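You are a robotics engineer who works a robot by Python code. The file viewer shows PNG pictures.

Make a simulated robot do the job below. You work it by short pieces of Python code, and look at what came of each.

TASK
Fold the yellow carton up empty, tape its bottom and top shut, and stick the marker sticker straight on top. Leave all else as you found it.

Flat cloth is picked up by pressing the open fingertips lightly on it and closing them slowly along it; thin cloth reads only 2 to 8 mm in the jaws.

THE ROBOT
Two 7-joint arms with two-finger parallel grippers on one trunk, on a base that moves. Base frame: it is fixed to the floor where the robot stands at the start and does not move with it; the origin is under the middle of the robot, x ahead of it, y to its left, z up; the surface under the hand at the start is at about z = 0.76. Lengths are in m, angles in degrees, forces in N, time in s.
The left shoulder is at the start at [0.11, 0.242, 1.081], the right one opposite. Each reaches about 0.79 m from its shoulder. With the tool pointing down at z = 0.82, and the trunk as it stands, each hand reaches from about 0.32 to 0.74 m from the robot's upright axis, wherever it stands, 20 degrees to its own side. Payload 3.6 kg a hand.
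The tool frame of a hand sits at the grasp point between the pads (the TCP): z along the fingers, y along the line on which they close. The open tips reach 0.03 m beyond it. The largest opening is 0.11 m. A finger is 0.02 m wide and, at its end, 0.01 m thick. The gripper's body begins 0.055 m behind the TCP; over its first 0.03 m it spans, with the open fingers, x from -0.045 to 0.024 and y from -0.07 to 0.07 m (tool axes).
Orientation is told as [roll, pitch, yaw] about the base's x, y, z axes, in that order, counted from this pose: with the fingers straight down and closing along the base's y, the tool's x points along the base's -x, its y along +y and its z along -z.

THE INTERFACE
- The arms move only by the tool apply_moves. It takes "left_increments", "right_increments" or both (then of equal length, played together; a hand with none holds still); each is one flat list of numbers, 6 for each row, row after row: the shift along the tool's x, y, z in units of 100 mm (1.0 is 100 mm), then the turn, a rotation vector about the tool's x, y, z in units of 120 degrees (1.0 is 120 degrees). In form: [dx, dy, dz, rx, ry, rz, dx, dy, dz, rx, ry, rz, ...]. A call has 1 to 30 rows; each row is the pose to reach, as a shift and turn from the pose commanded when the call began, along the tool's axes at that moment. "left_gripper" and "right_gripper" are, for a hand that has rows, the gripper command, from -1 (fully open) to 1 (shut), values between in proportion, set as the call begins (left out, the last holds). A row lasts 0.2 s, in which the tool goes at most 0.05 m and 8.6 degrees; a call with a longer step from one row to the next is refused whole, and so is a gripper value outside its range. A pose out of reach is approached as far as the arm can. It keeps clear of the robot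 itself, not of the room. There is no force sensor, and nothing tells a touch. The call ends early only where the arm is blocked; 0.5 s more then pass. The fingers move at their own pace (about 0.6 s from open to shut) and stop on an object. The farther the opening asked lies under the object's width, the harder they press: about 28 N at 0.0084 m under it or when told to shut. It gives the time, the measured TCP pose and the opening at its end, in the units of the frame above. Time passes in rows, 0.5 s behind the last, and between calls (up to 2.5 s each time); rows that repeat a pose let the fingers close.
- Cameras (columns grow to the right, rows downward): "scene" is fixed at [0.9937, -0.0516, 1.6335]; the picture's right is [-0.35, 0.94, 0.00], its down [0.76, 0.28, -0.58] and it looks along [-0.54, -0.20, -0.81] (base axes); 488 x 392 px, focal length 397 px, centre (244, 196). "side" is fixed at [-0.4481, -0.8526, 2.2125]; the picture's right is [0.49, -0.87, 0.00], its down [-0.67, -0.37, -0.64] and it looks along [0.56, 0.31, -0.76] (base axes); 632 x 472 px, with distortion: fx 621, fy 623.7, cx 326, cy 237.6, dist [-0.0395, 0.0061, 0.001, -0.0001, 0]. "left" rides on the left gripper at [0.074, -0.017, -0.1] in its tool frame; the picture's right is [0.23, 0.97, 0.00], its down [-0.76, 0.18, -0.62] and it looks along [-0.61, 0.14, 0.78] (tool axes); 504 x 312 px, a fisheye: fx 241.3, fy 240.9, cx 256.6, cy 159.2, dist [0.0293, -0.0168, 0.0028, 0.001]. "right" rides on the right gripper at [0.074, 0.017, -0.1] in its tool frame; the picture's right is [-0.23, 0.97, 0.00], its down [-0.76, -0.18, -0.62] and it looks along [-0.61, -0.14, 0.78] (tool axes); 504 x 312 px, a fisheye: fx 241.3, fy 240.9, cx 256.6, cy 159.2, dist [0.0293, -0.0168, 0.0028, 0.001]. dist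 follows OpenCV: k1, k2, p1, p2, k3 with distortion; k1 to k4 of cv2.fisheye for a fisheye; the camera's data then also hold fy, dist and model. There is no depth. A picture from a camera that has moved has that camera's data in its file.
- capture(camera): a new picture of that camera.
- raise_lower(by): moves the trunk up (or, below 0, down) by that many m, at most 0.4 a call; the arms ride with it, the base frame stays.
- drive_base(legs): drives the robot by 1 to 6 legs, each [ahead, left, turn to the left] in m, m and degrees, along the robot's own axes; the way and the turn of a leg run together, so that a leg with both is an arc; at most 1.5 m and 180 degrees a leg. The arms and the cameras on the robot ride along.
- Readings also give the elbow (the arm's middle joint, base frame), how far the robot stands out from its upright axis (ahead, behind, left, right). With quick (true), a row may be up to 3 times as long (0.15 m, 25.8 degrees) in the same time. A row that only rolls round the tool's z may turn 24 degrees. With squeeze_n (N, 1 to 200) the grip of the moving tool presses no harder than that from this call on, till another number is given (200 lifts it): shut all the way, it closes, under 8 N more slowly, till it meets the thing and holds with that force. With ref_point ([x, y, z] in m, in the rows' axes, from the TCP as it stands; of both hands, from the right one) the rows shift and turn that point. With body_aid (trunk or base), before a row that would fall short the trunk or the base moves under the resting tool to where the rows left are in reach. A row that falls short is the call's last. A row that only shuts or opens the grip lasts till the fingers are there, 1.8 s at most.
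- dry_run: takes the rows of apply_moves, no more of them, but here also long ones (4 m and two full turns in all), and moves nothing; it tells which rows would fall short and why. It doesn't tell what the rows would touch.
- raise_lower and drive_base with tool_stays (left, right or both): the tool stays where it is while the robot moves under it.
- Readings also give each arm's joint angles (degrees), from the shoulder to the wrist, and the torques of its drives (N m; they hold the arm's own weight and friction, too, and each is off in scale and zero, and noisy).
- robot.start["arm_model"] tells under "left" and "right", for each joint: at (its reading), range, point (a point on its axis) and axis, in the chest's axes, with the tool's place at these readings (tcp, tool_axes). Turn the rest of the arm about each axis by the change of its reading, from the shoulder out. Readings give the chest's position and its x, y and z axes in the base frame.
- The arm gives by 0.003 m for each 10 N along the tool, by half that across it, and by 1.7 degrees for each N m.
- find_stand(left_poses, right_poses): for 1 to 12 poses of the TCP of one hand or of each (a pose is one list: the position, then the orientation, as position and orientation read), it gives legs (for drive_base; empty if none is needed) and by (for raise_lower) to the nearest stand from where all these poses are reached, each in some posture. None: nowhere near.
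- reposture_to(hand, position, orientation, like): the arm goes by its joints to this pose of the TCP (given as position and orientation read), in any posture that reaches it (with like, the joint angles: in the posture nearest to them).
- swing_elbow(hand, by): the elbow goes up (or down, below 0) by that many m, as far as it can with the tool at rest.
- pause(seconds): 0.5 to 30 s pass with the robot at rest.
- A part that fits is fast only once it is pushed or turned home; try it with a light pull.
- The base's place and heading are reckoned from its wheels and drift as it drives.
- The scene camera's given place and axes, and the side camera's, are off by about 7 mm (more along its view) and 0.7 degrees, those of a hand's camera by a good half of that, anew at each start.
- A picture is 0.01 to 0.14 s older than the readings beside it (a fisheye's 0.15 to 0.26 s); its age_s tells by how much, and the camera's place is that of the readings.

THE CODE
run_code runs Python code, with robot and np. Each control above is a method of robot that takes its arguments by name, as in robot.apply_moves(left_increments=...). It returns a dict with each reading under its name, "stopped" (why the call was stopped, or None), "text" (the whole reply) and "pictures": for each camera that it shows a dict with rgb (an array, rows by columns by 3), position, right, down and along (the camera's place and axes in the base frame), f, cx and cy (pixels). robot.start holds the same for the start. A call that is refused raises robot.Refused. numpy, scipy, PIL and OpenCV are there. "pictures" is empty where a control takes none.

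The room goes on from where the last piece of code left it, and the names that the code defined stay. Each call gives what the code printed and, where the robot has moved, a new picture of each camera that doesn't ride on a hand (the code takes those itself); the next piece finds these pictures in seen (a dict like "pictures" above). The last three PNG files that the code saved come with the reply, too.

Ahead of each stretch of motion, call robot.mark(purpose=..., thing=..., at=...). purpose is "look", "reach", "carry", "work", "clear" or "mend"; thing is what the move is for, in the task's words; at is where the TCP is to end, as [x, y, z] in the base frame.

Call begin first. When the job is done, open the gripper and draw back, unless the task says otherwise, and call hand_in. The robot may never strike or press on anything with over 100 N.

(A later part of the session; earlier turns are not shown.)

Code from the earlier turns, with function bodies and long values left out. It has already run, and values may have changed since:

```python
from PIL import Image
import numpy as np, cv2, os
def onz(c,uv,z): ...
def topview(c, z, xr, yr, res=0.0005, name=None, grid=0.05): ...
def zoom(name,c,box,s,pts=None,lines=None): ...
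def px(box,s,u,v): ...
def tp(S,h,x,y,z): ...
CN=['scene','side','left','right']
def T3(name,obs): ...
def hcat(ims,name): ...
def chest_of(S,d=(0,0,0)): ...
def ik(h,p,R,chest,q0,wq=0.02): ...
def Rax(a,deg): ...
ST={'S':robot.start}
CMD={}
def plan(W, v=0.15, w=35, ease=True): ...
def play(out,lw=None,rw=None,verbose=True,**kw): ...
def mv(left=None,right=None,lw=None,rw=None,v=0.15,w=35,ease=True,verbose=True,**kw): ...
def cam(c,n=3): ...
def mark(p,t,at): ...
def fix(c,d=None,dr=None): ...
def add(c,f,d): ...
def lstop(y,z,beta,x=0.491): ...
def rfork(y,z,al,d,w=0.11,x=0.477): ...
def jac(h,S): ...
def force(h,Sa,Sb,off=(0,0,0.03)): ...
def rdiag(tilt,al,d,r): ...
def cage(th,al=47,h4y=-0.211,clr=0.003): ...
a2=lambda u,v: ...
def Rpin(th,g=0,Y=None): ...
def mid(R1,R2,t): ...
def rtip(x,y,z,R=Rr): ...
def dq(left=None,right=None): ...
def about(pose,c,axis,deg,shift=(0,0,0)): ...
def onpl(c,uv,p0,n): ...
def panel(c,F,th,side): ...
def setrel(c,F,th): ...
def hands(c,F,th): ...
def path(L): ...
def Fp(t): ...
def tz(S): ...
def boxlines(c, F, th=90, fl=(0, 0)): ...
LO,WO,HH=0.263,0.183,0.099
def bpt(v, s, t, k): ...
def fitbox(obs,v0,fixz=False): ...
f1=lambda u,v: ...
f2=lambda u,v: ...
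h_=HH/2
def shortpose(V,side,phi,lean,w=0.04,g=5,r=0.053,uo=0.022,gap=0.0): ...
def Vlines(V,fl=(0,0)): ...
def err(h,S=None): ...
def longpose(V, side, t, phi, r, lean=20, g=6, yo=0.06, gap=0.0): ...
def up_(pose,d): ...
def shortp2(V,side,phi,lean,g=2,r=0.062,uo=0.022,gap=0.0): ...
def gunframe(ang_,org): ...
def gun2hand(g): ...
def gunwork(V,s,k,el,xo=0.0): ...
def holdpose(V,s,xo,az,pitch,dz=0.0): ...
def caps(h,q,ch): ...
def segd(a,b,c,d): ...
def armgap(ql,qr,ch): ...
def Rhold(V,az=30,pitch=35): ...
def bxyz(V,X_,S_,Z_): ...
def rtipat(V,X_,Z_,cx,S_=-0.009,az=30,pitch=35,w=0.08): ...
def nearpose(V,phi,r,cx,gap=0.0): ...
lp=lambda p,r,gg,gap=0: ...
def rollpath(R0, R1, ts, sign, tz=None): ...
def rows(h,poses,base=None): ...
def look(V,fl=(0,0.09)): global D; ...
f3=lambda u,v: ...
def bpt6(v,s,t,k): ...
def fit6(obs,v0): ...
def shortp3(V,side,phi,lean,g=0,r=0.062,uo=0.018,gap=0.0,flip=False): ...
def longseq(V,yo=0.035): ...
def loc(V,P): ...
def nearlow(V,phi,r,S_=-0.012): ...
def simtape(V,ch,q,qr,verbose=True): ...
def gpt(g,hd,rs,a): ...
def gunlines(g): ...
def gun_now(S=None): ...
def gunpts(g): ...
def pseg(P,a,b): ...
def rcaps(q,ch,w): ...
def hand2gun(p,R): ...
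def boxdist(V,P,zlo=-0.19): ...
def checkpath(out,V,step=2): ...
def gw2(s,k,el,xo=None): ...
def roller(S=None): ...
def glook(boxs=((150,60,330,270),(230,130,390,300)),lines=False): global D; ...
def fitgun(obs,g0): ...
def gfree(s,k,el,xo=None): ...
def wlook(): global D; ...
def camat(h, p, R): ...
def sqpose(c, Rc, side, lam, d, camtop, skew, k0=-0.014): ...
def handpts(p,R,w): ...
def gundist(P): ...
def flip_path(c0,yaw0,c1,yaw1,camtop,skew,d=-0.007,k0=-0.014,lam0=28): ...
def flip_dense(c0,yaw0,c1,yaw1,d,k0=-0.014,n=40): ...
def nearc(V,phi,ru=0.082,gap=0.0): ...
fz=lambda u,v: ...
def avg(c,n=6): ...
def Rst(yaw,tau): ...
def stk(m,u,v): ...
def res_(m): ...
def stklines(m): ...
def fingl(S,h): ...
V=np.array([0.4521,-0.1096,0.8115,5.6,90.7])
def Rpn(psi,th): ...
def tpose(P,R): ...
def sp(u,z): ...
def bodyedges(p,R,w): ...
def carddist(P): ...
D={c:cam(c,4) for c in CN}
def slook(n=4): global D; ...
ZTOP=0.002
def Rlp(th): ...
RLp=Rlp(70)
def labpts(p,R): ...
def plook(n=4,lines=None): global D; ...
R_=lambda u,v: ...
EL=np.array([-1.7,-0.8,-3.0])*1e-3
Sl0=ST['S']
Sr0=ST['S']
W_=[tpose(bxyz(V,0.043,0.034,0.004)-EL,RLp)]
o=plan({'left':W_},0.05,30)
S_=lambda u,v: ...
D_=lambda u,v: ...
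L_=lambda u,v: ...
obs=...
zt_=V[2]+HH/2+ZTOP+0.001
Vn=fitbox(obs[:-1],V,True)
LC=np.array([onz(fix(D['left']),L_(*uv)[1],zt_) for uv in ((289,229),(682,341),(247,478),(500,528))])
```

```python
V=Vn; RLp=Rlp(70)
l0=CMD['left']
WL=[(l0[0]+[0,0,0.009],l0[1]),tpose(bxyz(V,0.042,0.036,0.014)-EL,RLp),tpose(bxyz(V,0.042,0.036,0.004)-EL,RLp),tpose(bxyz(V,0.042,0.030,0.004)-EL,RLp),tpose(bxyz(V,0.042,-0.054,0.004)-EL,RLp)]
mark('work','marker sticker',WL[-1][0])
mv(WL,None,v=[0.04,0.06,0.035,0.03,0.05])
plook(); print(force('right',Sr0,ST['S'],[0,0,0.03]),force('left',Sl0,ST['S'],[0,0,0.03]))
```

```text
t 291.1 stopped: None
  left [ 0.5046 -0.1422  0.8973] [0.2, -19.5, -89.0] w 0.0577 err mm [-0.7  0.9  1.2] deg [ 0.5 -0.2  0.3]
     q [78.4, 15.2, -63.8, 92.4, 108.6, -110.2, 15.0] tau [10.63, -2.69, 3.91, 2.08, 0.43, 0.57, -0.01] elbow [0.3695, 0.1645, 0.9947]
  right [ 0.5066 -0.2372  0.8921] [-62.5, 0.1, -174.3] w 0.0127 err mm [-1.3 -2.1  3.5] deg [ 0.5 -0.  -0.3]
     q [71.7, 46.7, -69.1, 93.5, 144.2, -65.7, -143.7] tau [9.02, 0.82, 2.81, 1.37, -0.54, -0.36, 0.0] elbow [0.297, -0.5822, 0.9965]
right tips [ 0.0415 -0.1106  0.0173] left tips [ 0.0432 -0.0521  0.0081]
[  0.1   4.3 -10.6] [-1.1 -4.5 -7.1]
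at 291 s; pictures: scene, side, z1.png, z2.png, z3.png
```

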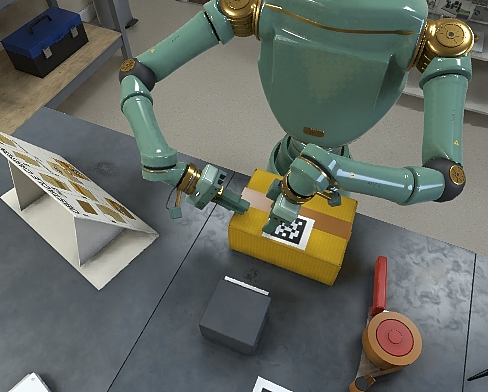

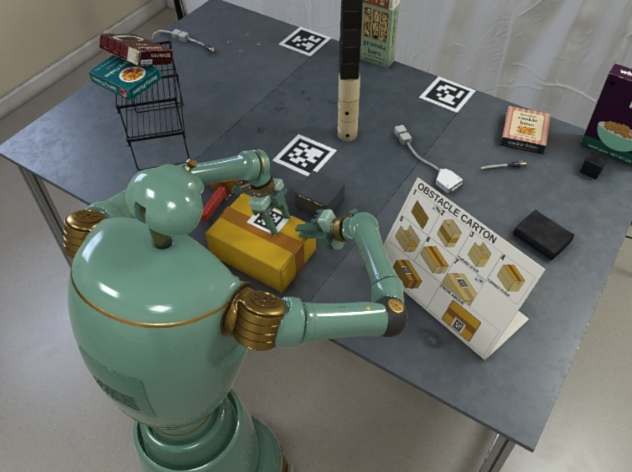

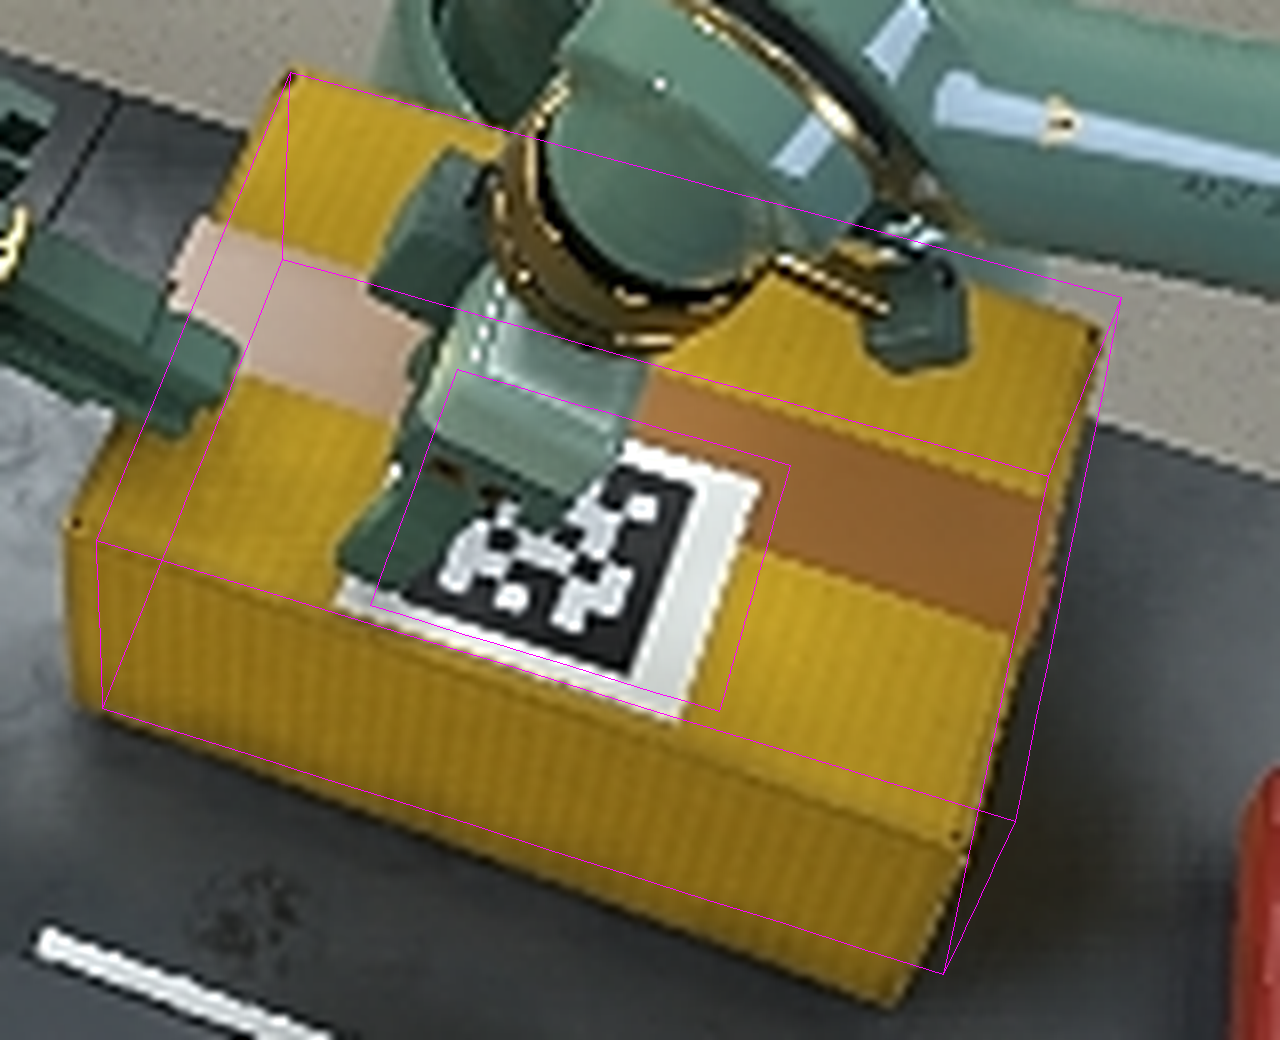

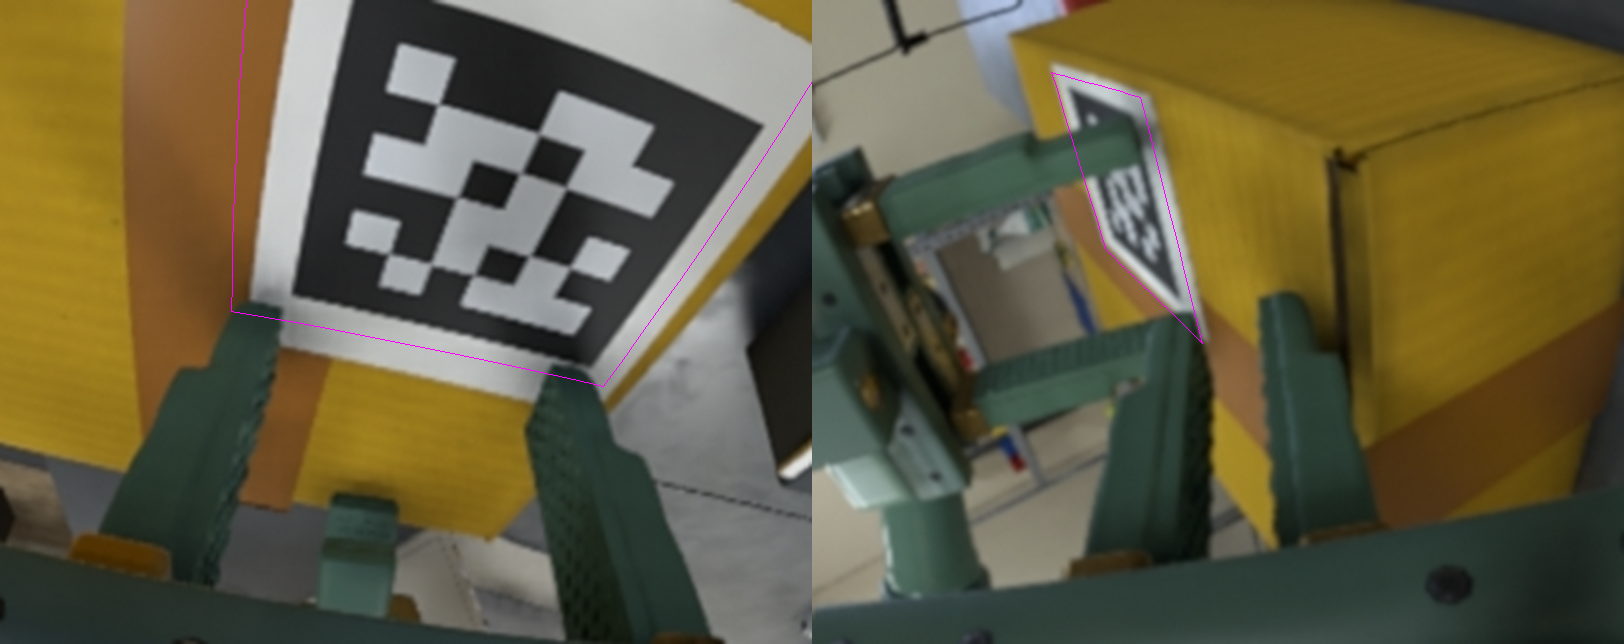

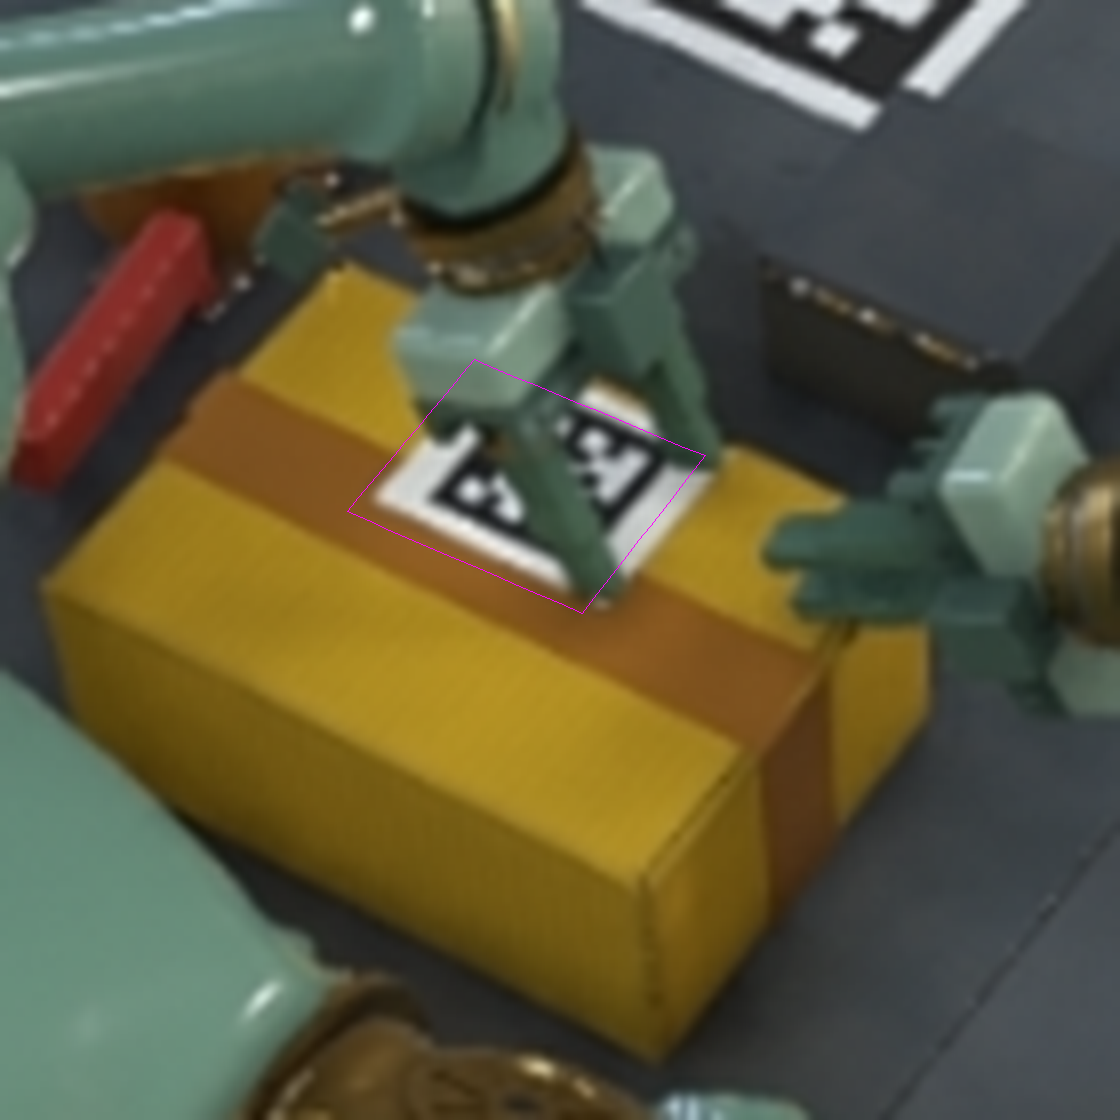

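```python
l0=CMD['left']; r0=CMD['right']
WL1=[(l0[0]+[0,0,0.018],l0[1]),(l0[0]+[-0.005,0.05,0.05],l0[1])]
WR1=[(r0[0]+[0,0,0.018],r0[1]),(r0[0]+[-0.01,-0.02,0.055],r0[1])]
WL2=[(np.array([0.45,0.14,0.99]),Rax([0,0,1],25)@l0[1])]
WR2=[(np.array([0.45,-0.31,1.0]),Rpn(75,40))]
t_=dq(WL1+WL2,WR1+WR2); print(t_)
S=ST['S']; ch=chest_of(S); q=np.array(S['right_joint angles'])
for P_,R_ in WR1+WR2:
    q,e,ea=ik('right',P_,R_,ch,q); print(np.round(q).astype(int),round(e,1),round(carddist(handpts(P_,R_,0.1)),3),round(boxdist(V,bodyedges(P_,R_,0.1)),3))
if 'every row' in t_:
    mark('clear','yellow carton',WL2[-1][0])
    mv(WL1,WR1,v=[0.06,0.16],verbose=False)
    mv(WL2,WR2,lw=0.11,rw=0.11,v=0.2)
D={c:cam(c,6) for c in CN}
zoom('z1.png',fix(D['scene']),(190,150,400,370),5.5)
hcat([zoom(None,fix(D['left']),(0,0,504,312),1.6),zoom(None,fix(D['right']),(0,0,504,312),1.6)],'z2.png')
zoom('z3.png',fix(D['side']),(180,140,360,310),6.5)
```

```text
every row is in reach
[  74   47  -69   94  145  -67 -141] 0.0 0.108 0.0
[  77   51  -68   99  148  -69 -138] 0.0 0.113 0.027
[  85   71  -67  124  126  -61 -101] 0.0 0.18 0.114
t 294.5 stopped: None
  left [0.449  0.1413 0.9874] [-0.2, -19.9, -64.0] w 0.1099 err mm [-1.   1.3 -2.6] deg [0.  0.2 0.1]
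     q [79.7, 66.7, -50.7, 119.6, 131.7, -110.4, 22.0] tau [10.27, 3.36, 6.18, -0.12, 0.21, 0.17, 0.08] elbow [0.2253, 0.3875, 1.0658]
  right [ 0.4502 -0.3075  0.9969] [-49.9, -0.4, 164.8] w 0.1095 err mm [ 0.2  2.5 -3.1] deg [ 0.   0.4 -0.2]
     q [88.9, 71.0, -71.5, 124.8, 126.4, -59.5, -101.6] tau [9.9, 1.57, 7.19, -0.31, 0.36, 0.44, -0.04] elbow [0.2171, -0.6599, 1.0835]
at 294 s; pictures: scene, side, z1.png, z2.png, z3.png
```

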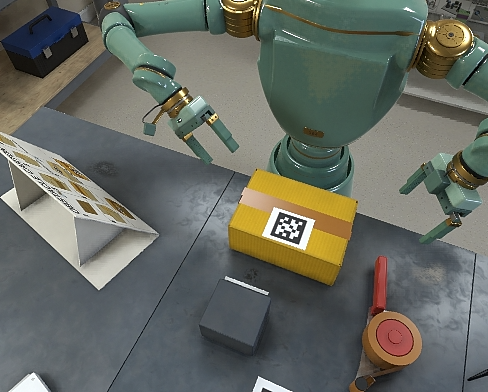

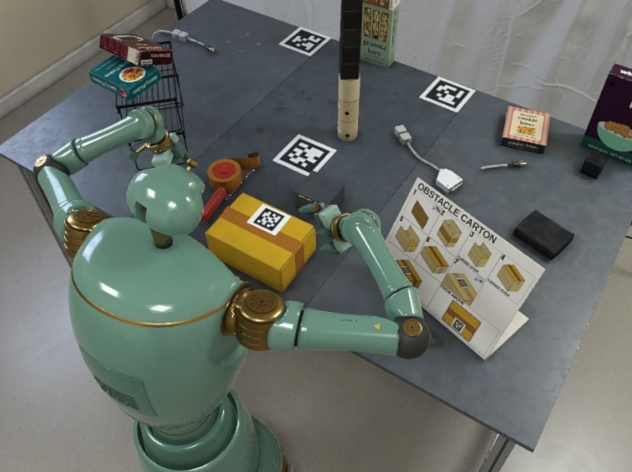

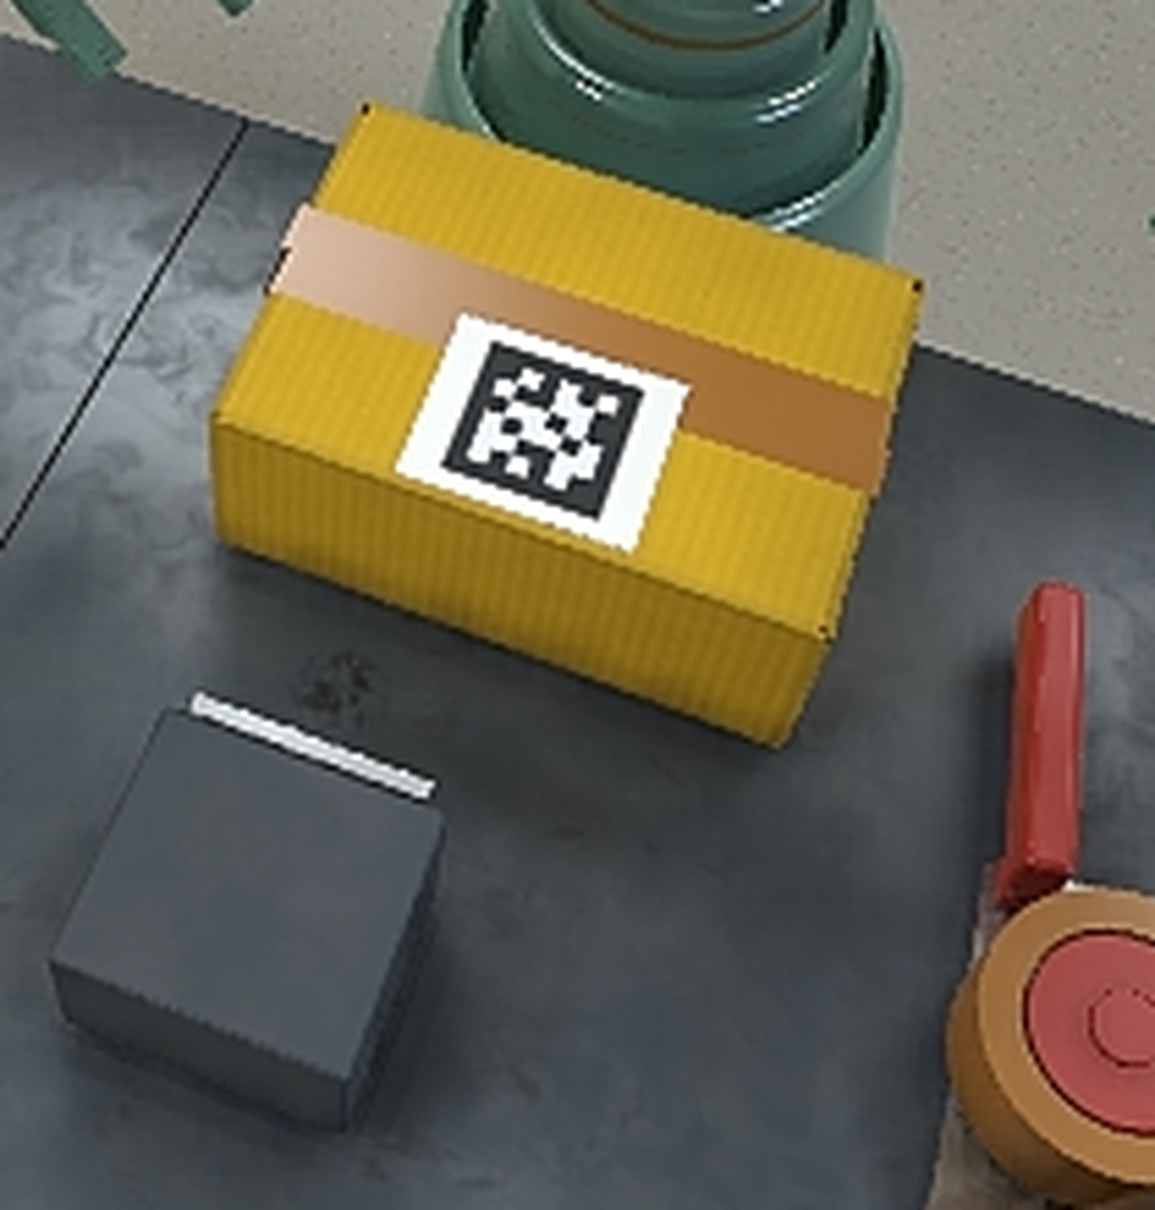

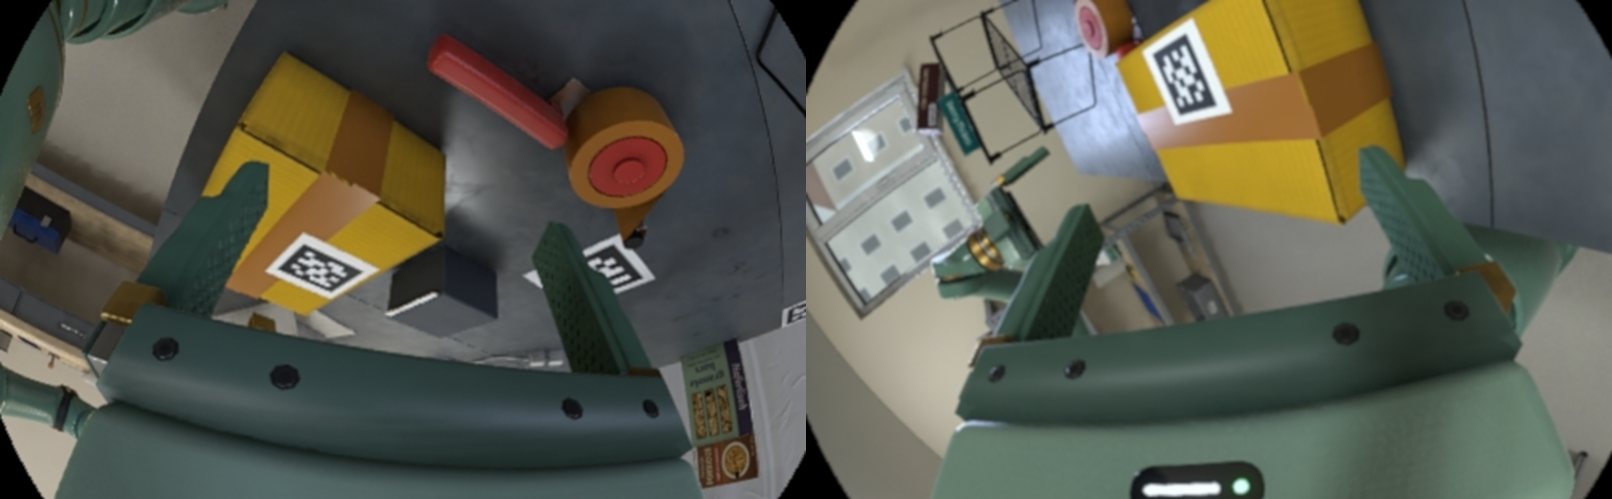

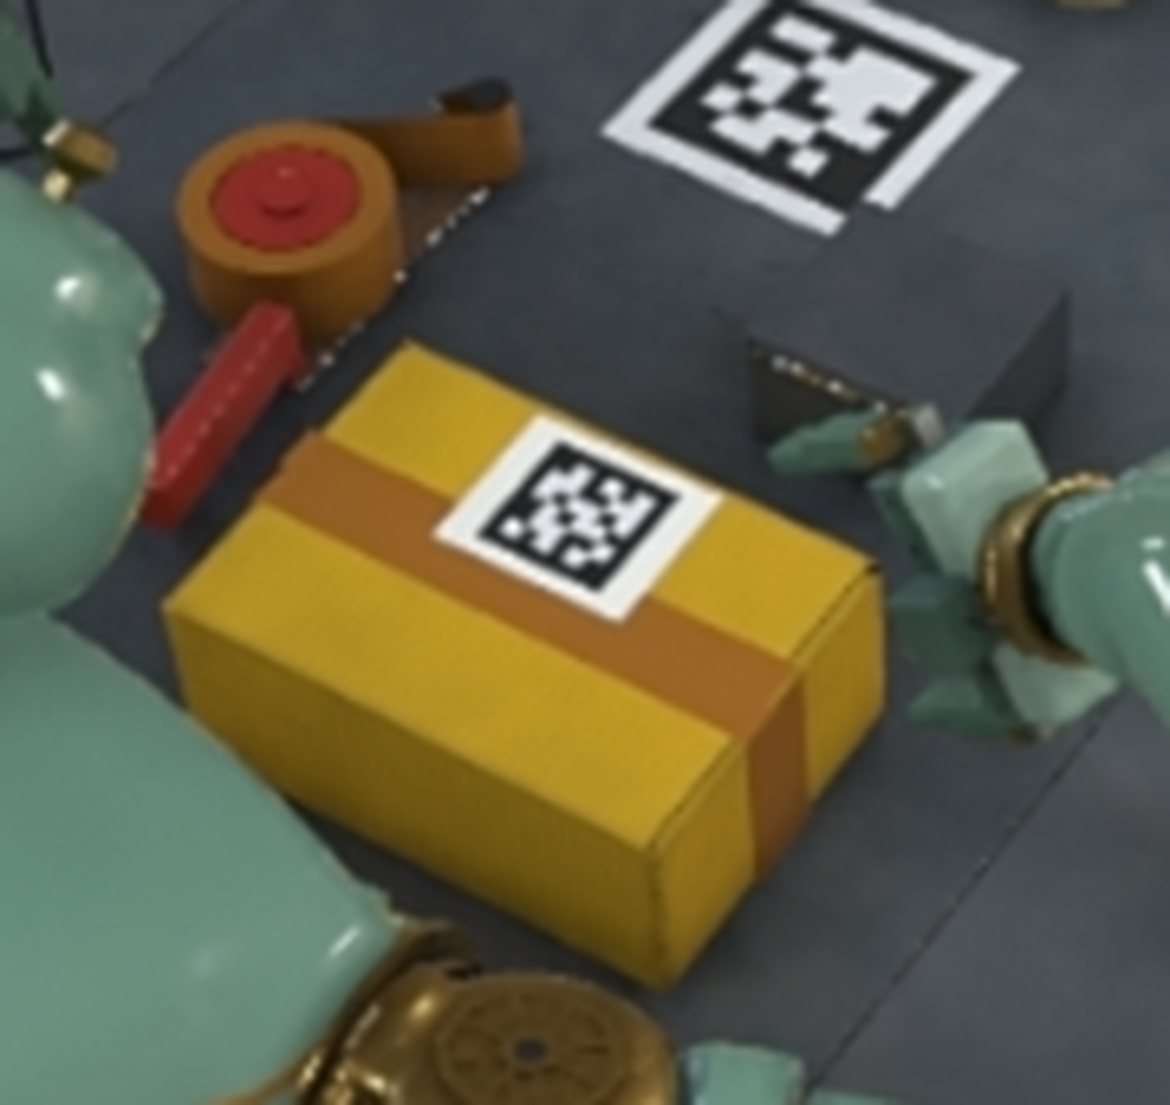

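```python
D0=D
robot.pause(seconds=3)
D={c:cam(c,6) for c in CN}
print('change in 3 s',np.abs(D['scene']['rgb']-D0['scene']['rgb'])[160:290,220:370].mean(),np.abs(D['scene']['rgb']-D0['scene']['rgb'])[160:290,220:370].max())
S_=lambda u,v:(D['scene'],px((190,150),5.5,u,v)); D_=lambda u,v:(D['side'],px((180,140),6.5,u,v))
obs=[(*S_(365,102),(-1,-1,h_)),(*S_(925,282),(1,-1,h_)),(*S_(211,421),(-1,1,h_)),(*S_(834,644),(1,1,h_)),(*S_(783,747),(1,1,-h_)),(*S_(218,540),(-1,1,-h_)),(*D_(162,605),(1,-1,h_)),(*D_(650,852),(-1,-1,h_)),(*D_(665,990),(-1,-1,-h_)),(*D_(410,338),(1,1,h_))]
V=fitbox(obs,V,True)
Lc=[T3(n_,[S_(*a),D_(*b)]) for n_,a,b in (('ri',(461,311),(621,623)),('li',(693,385),(433,535)),('lo',(632,553),(538,414)),('ro',(394,471),(724,493)))]
Q_=np.array([loc(V,P_) for P_ in Lc]); print(np.round(Q_,4))
e_=(Q_[1]-Q_[0])+(Q_[2]-Q_[3]); print('skew of sticker to carton, deg',round(np.degrees(np.arctan2(e_[0],e_[1])),2))
topview(fix(D['scene']),V[2]+HH/2+0.003,(0.35,0.59),(-0.27,0.05),0.0003,'z1.png',None)
st_=robot.start['pictures']
hcat([Image.fromarray(np.asarray(st_['side']['rgb']).astype(np.uint8)).resize((948,708)),Image.fromarray(D['side']['rgb'].astype(np.uint8)).resize((948,708))],'z2.png')
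hcat([Image.fromarray(np.asarray(st_['scene']['rgb']).astype(np.uint8)).resize((878,706)),Image.fromarray(D['scene']['rgb'].astype(np.uint8)).resize((878,706))],'z3.png')
```

```text
change in 3 s 0.7979629629629629 28.16666666666667
[ 0.4684 -0.1054  0.8115 -2.3597 91.2499] [-0.1  0.5  0.8  0.6 -0.  -0.1 -0.3  0.1  0.4  0.3 -0.2 -0.7  0.1 -0.4
  0.7  0.4  0.4  0.2 -0.8  0.9  0.1  0. ]
ri [ 0.4686 -0.1573  0.8651] [[0.1, -0.0], [0.1, 0.0]]
li [ 0.4708 -0.0558  0.8648] [[-0.2, 0.0], [-0.2, -0.0]]
lo [ 0.5555 -0.0579  0.865 ] [[0.5, -0.1], [0.3, 0.1]]
ro [ 0.5542 -0.1581  0.8672] [[0.3, -0.1], [0.2, 0.0]]
[[ 0.0023 -0.0519  0.0042]
 [ 0.0003  0.0496  0.0038]
 [ 0.085   0.0511  0.0041]
 [ 0.0879 -0.0492  0.0062]]
skew of sticker to carton, deg -1.38
at 297 s; pictures: scene, side, z1.png, z2.png, z3.png
```

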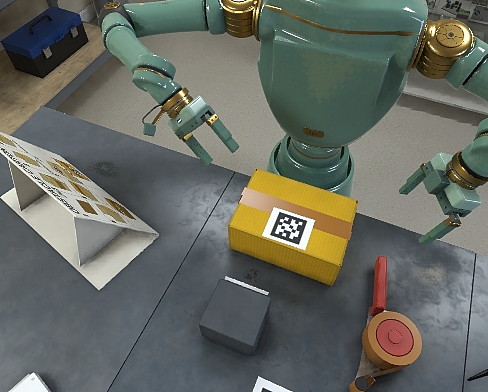

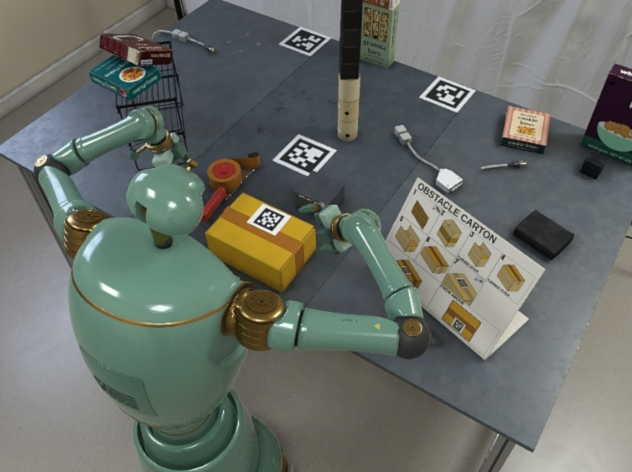

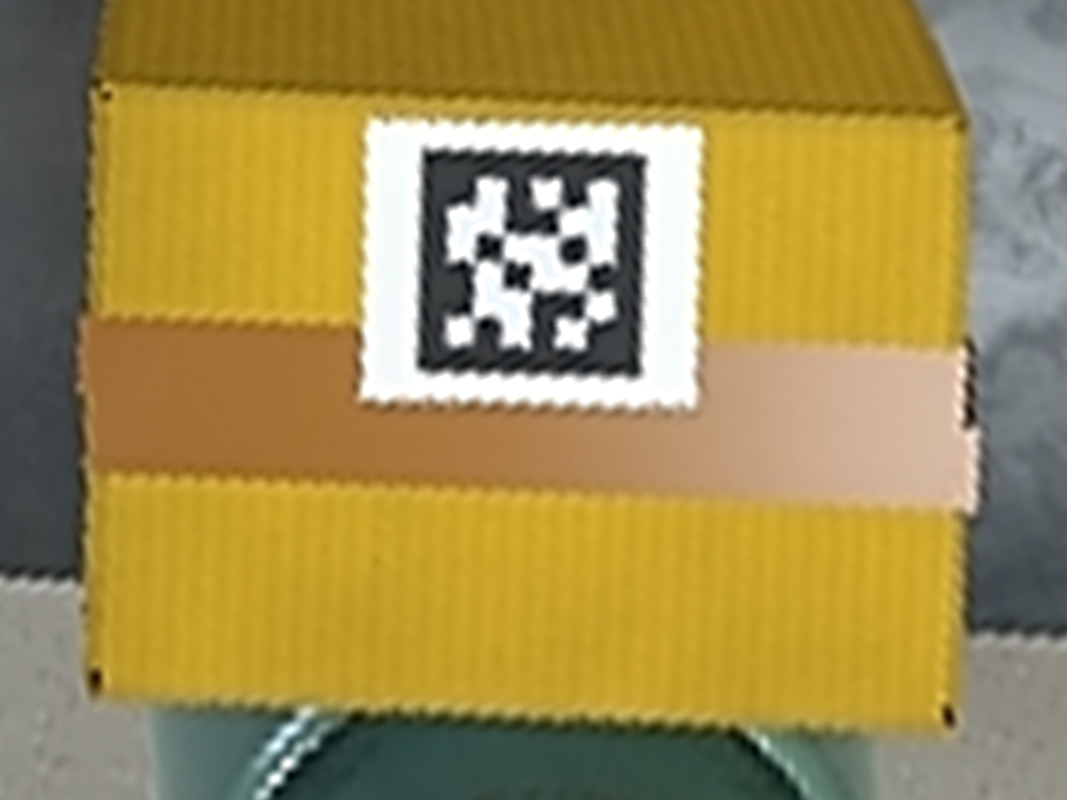

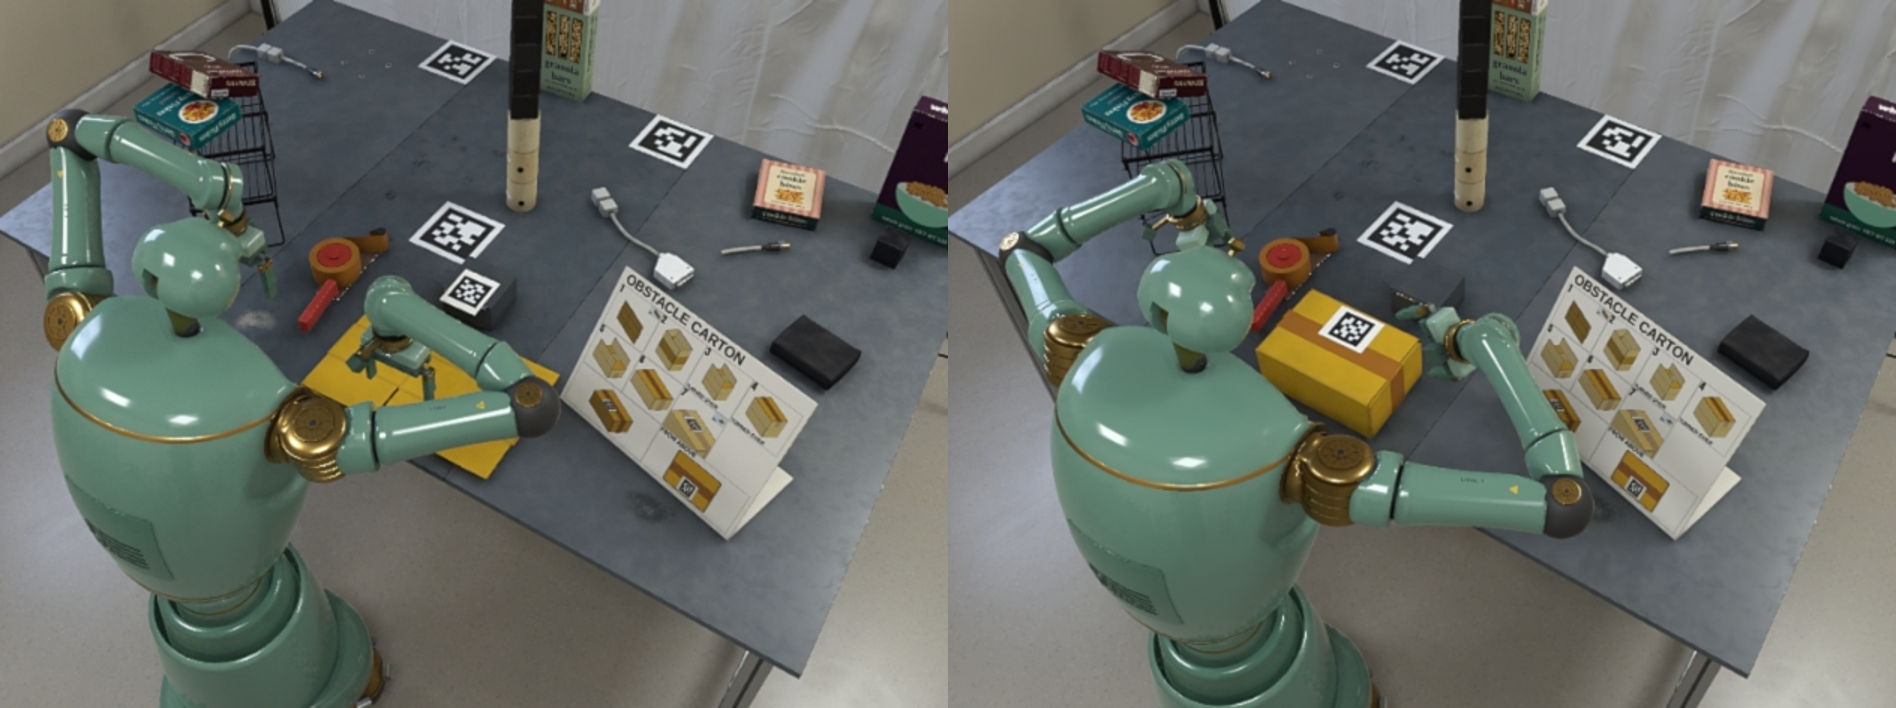

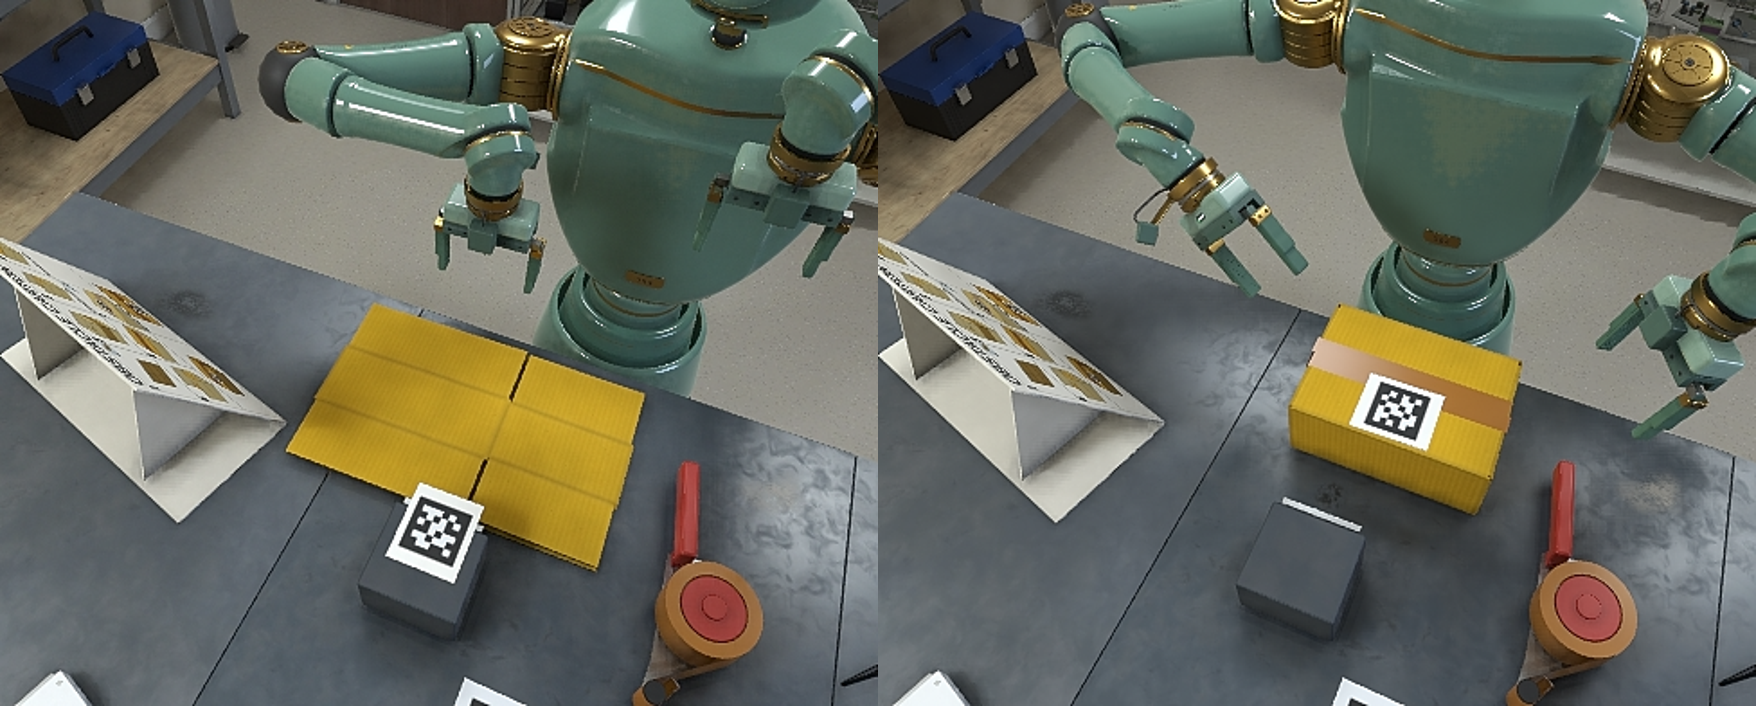

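Request:
hand_in()

```text
Handed in.
```

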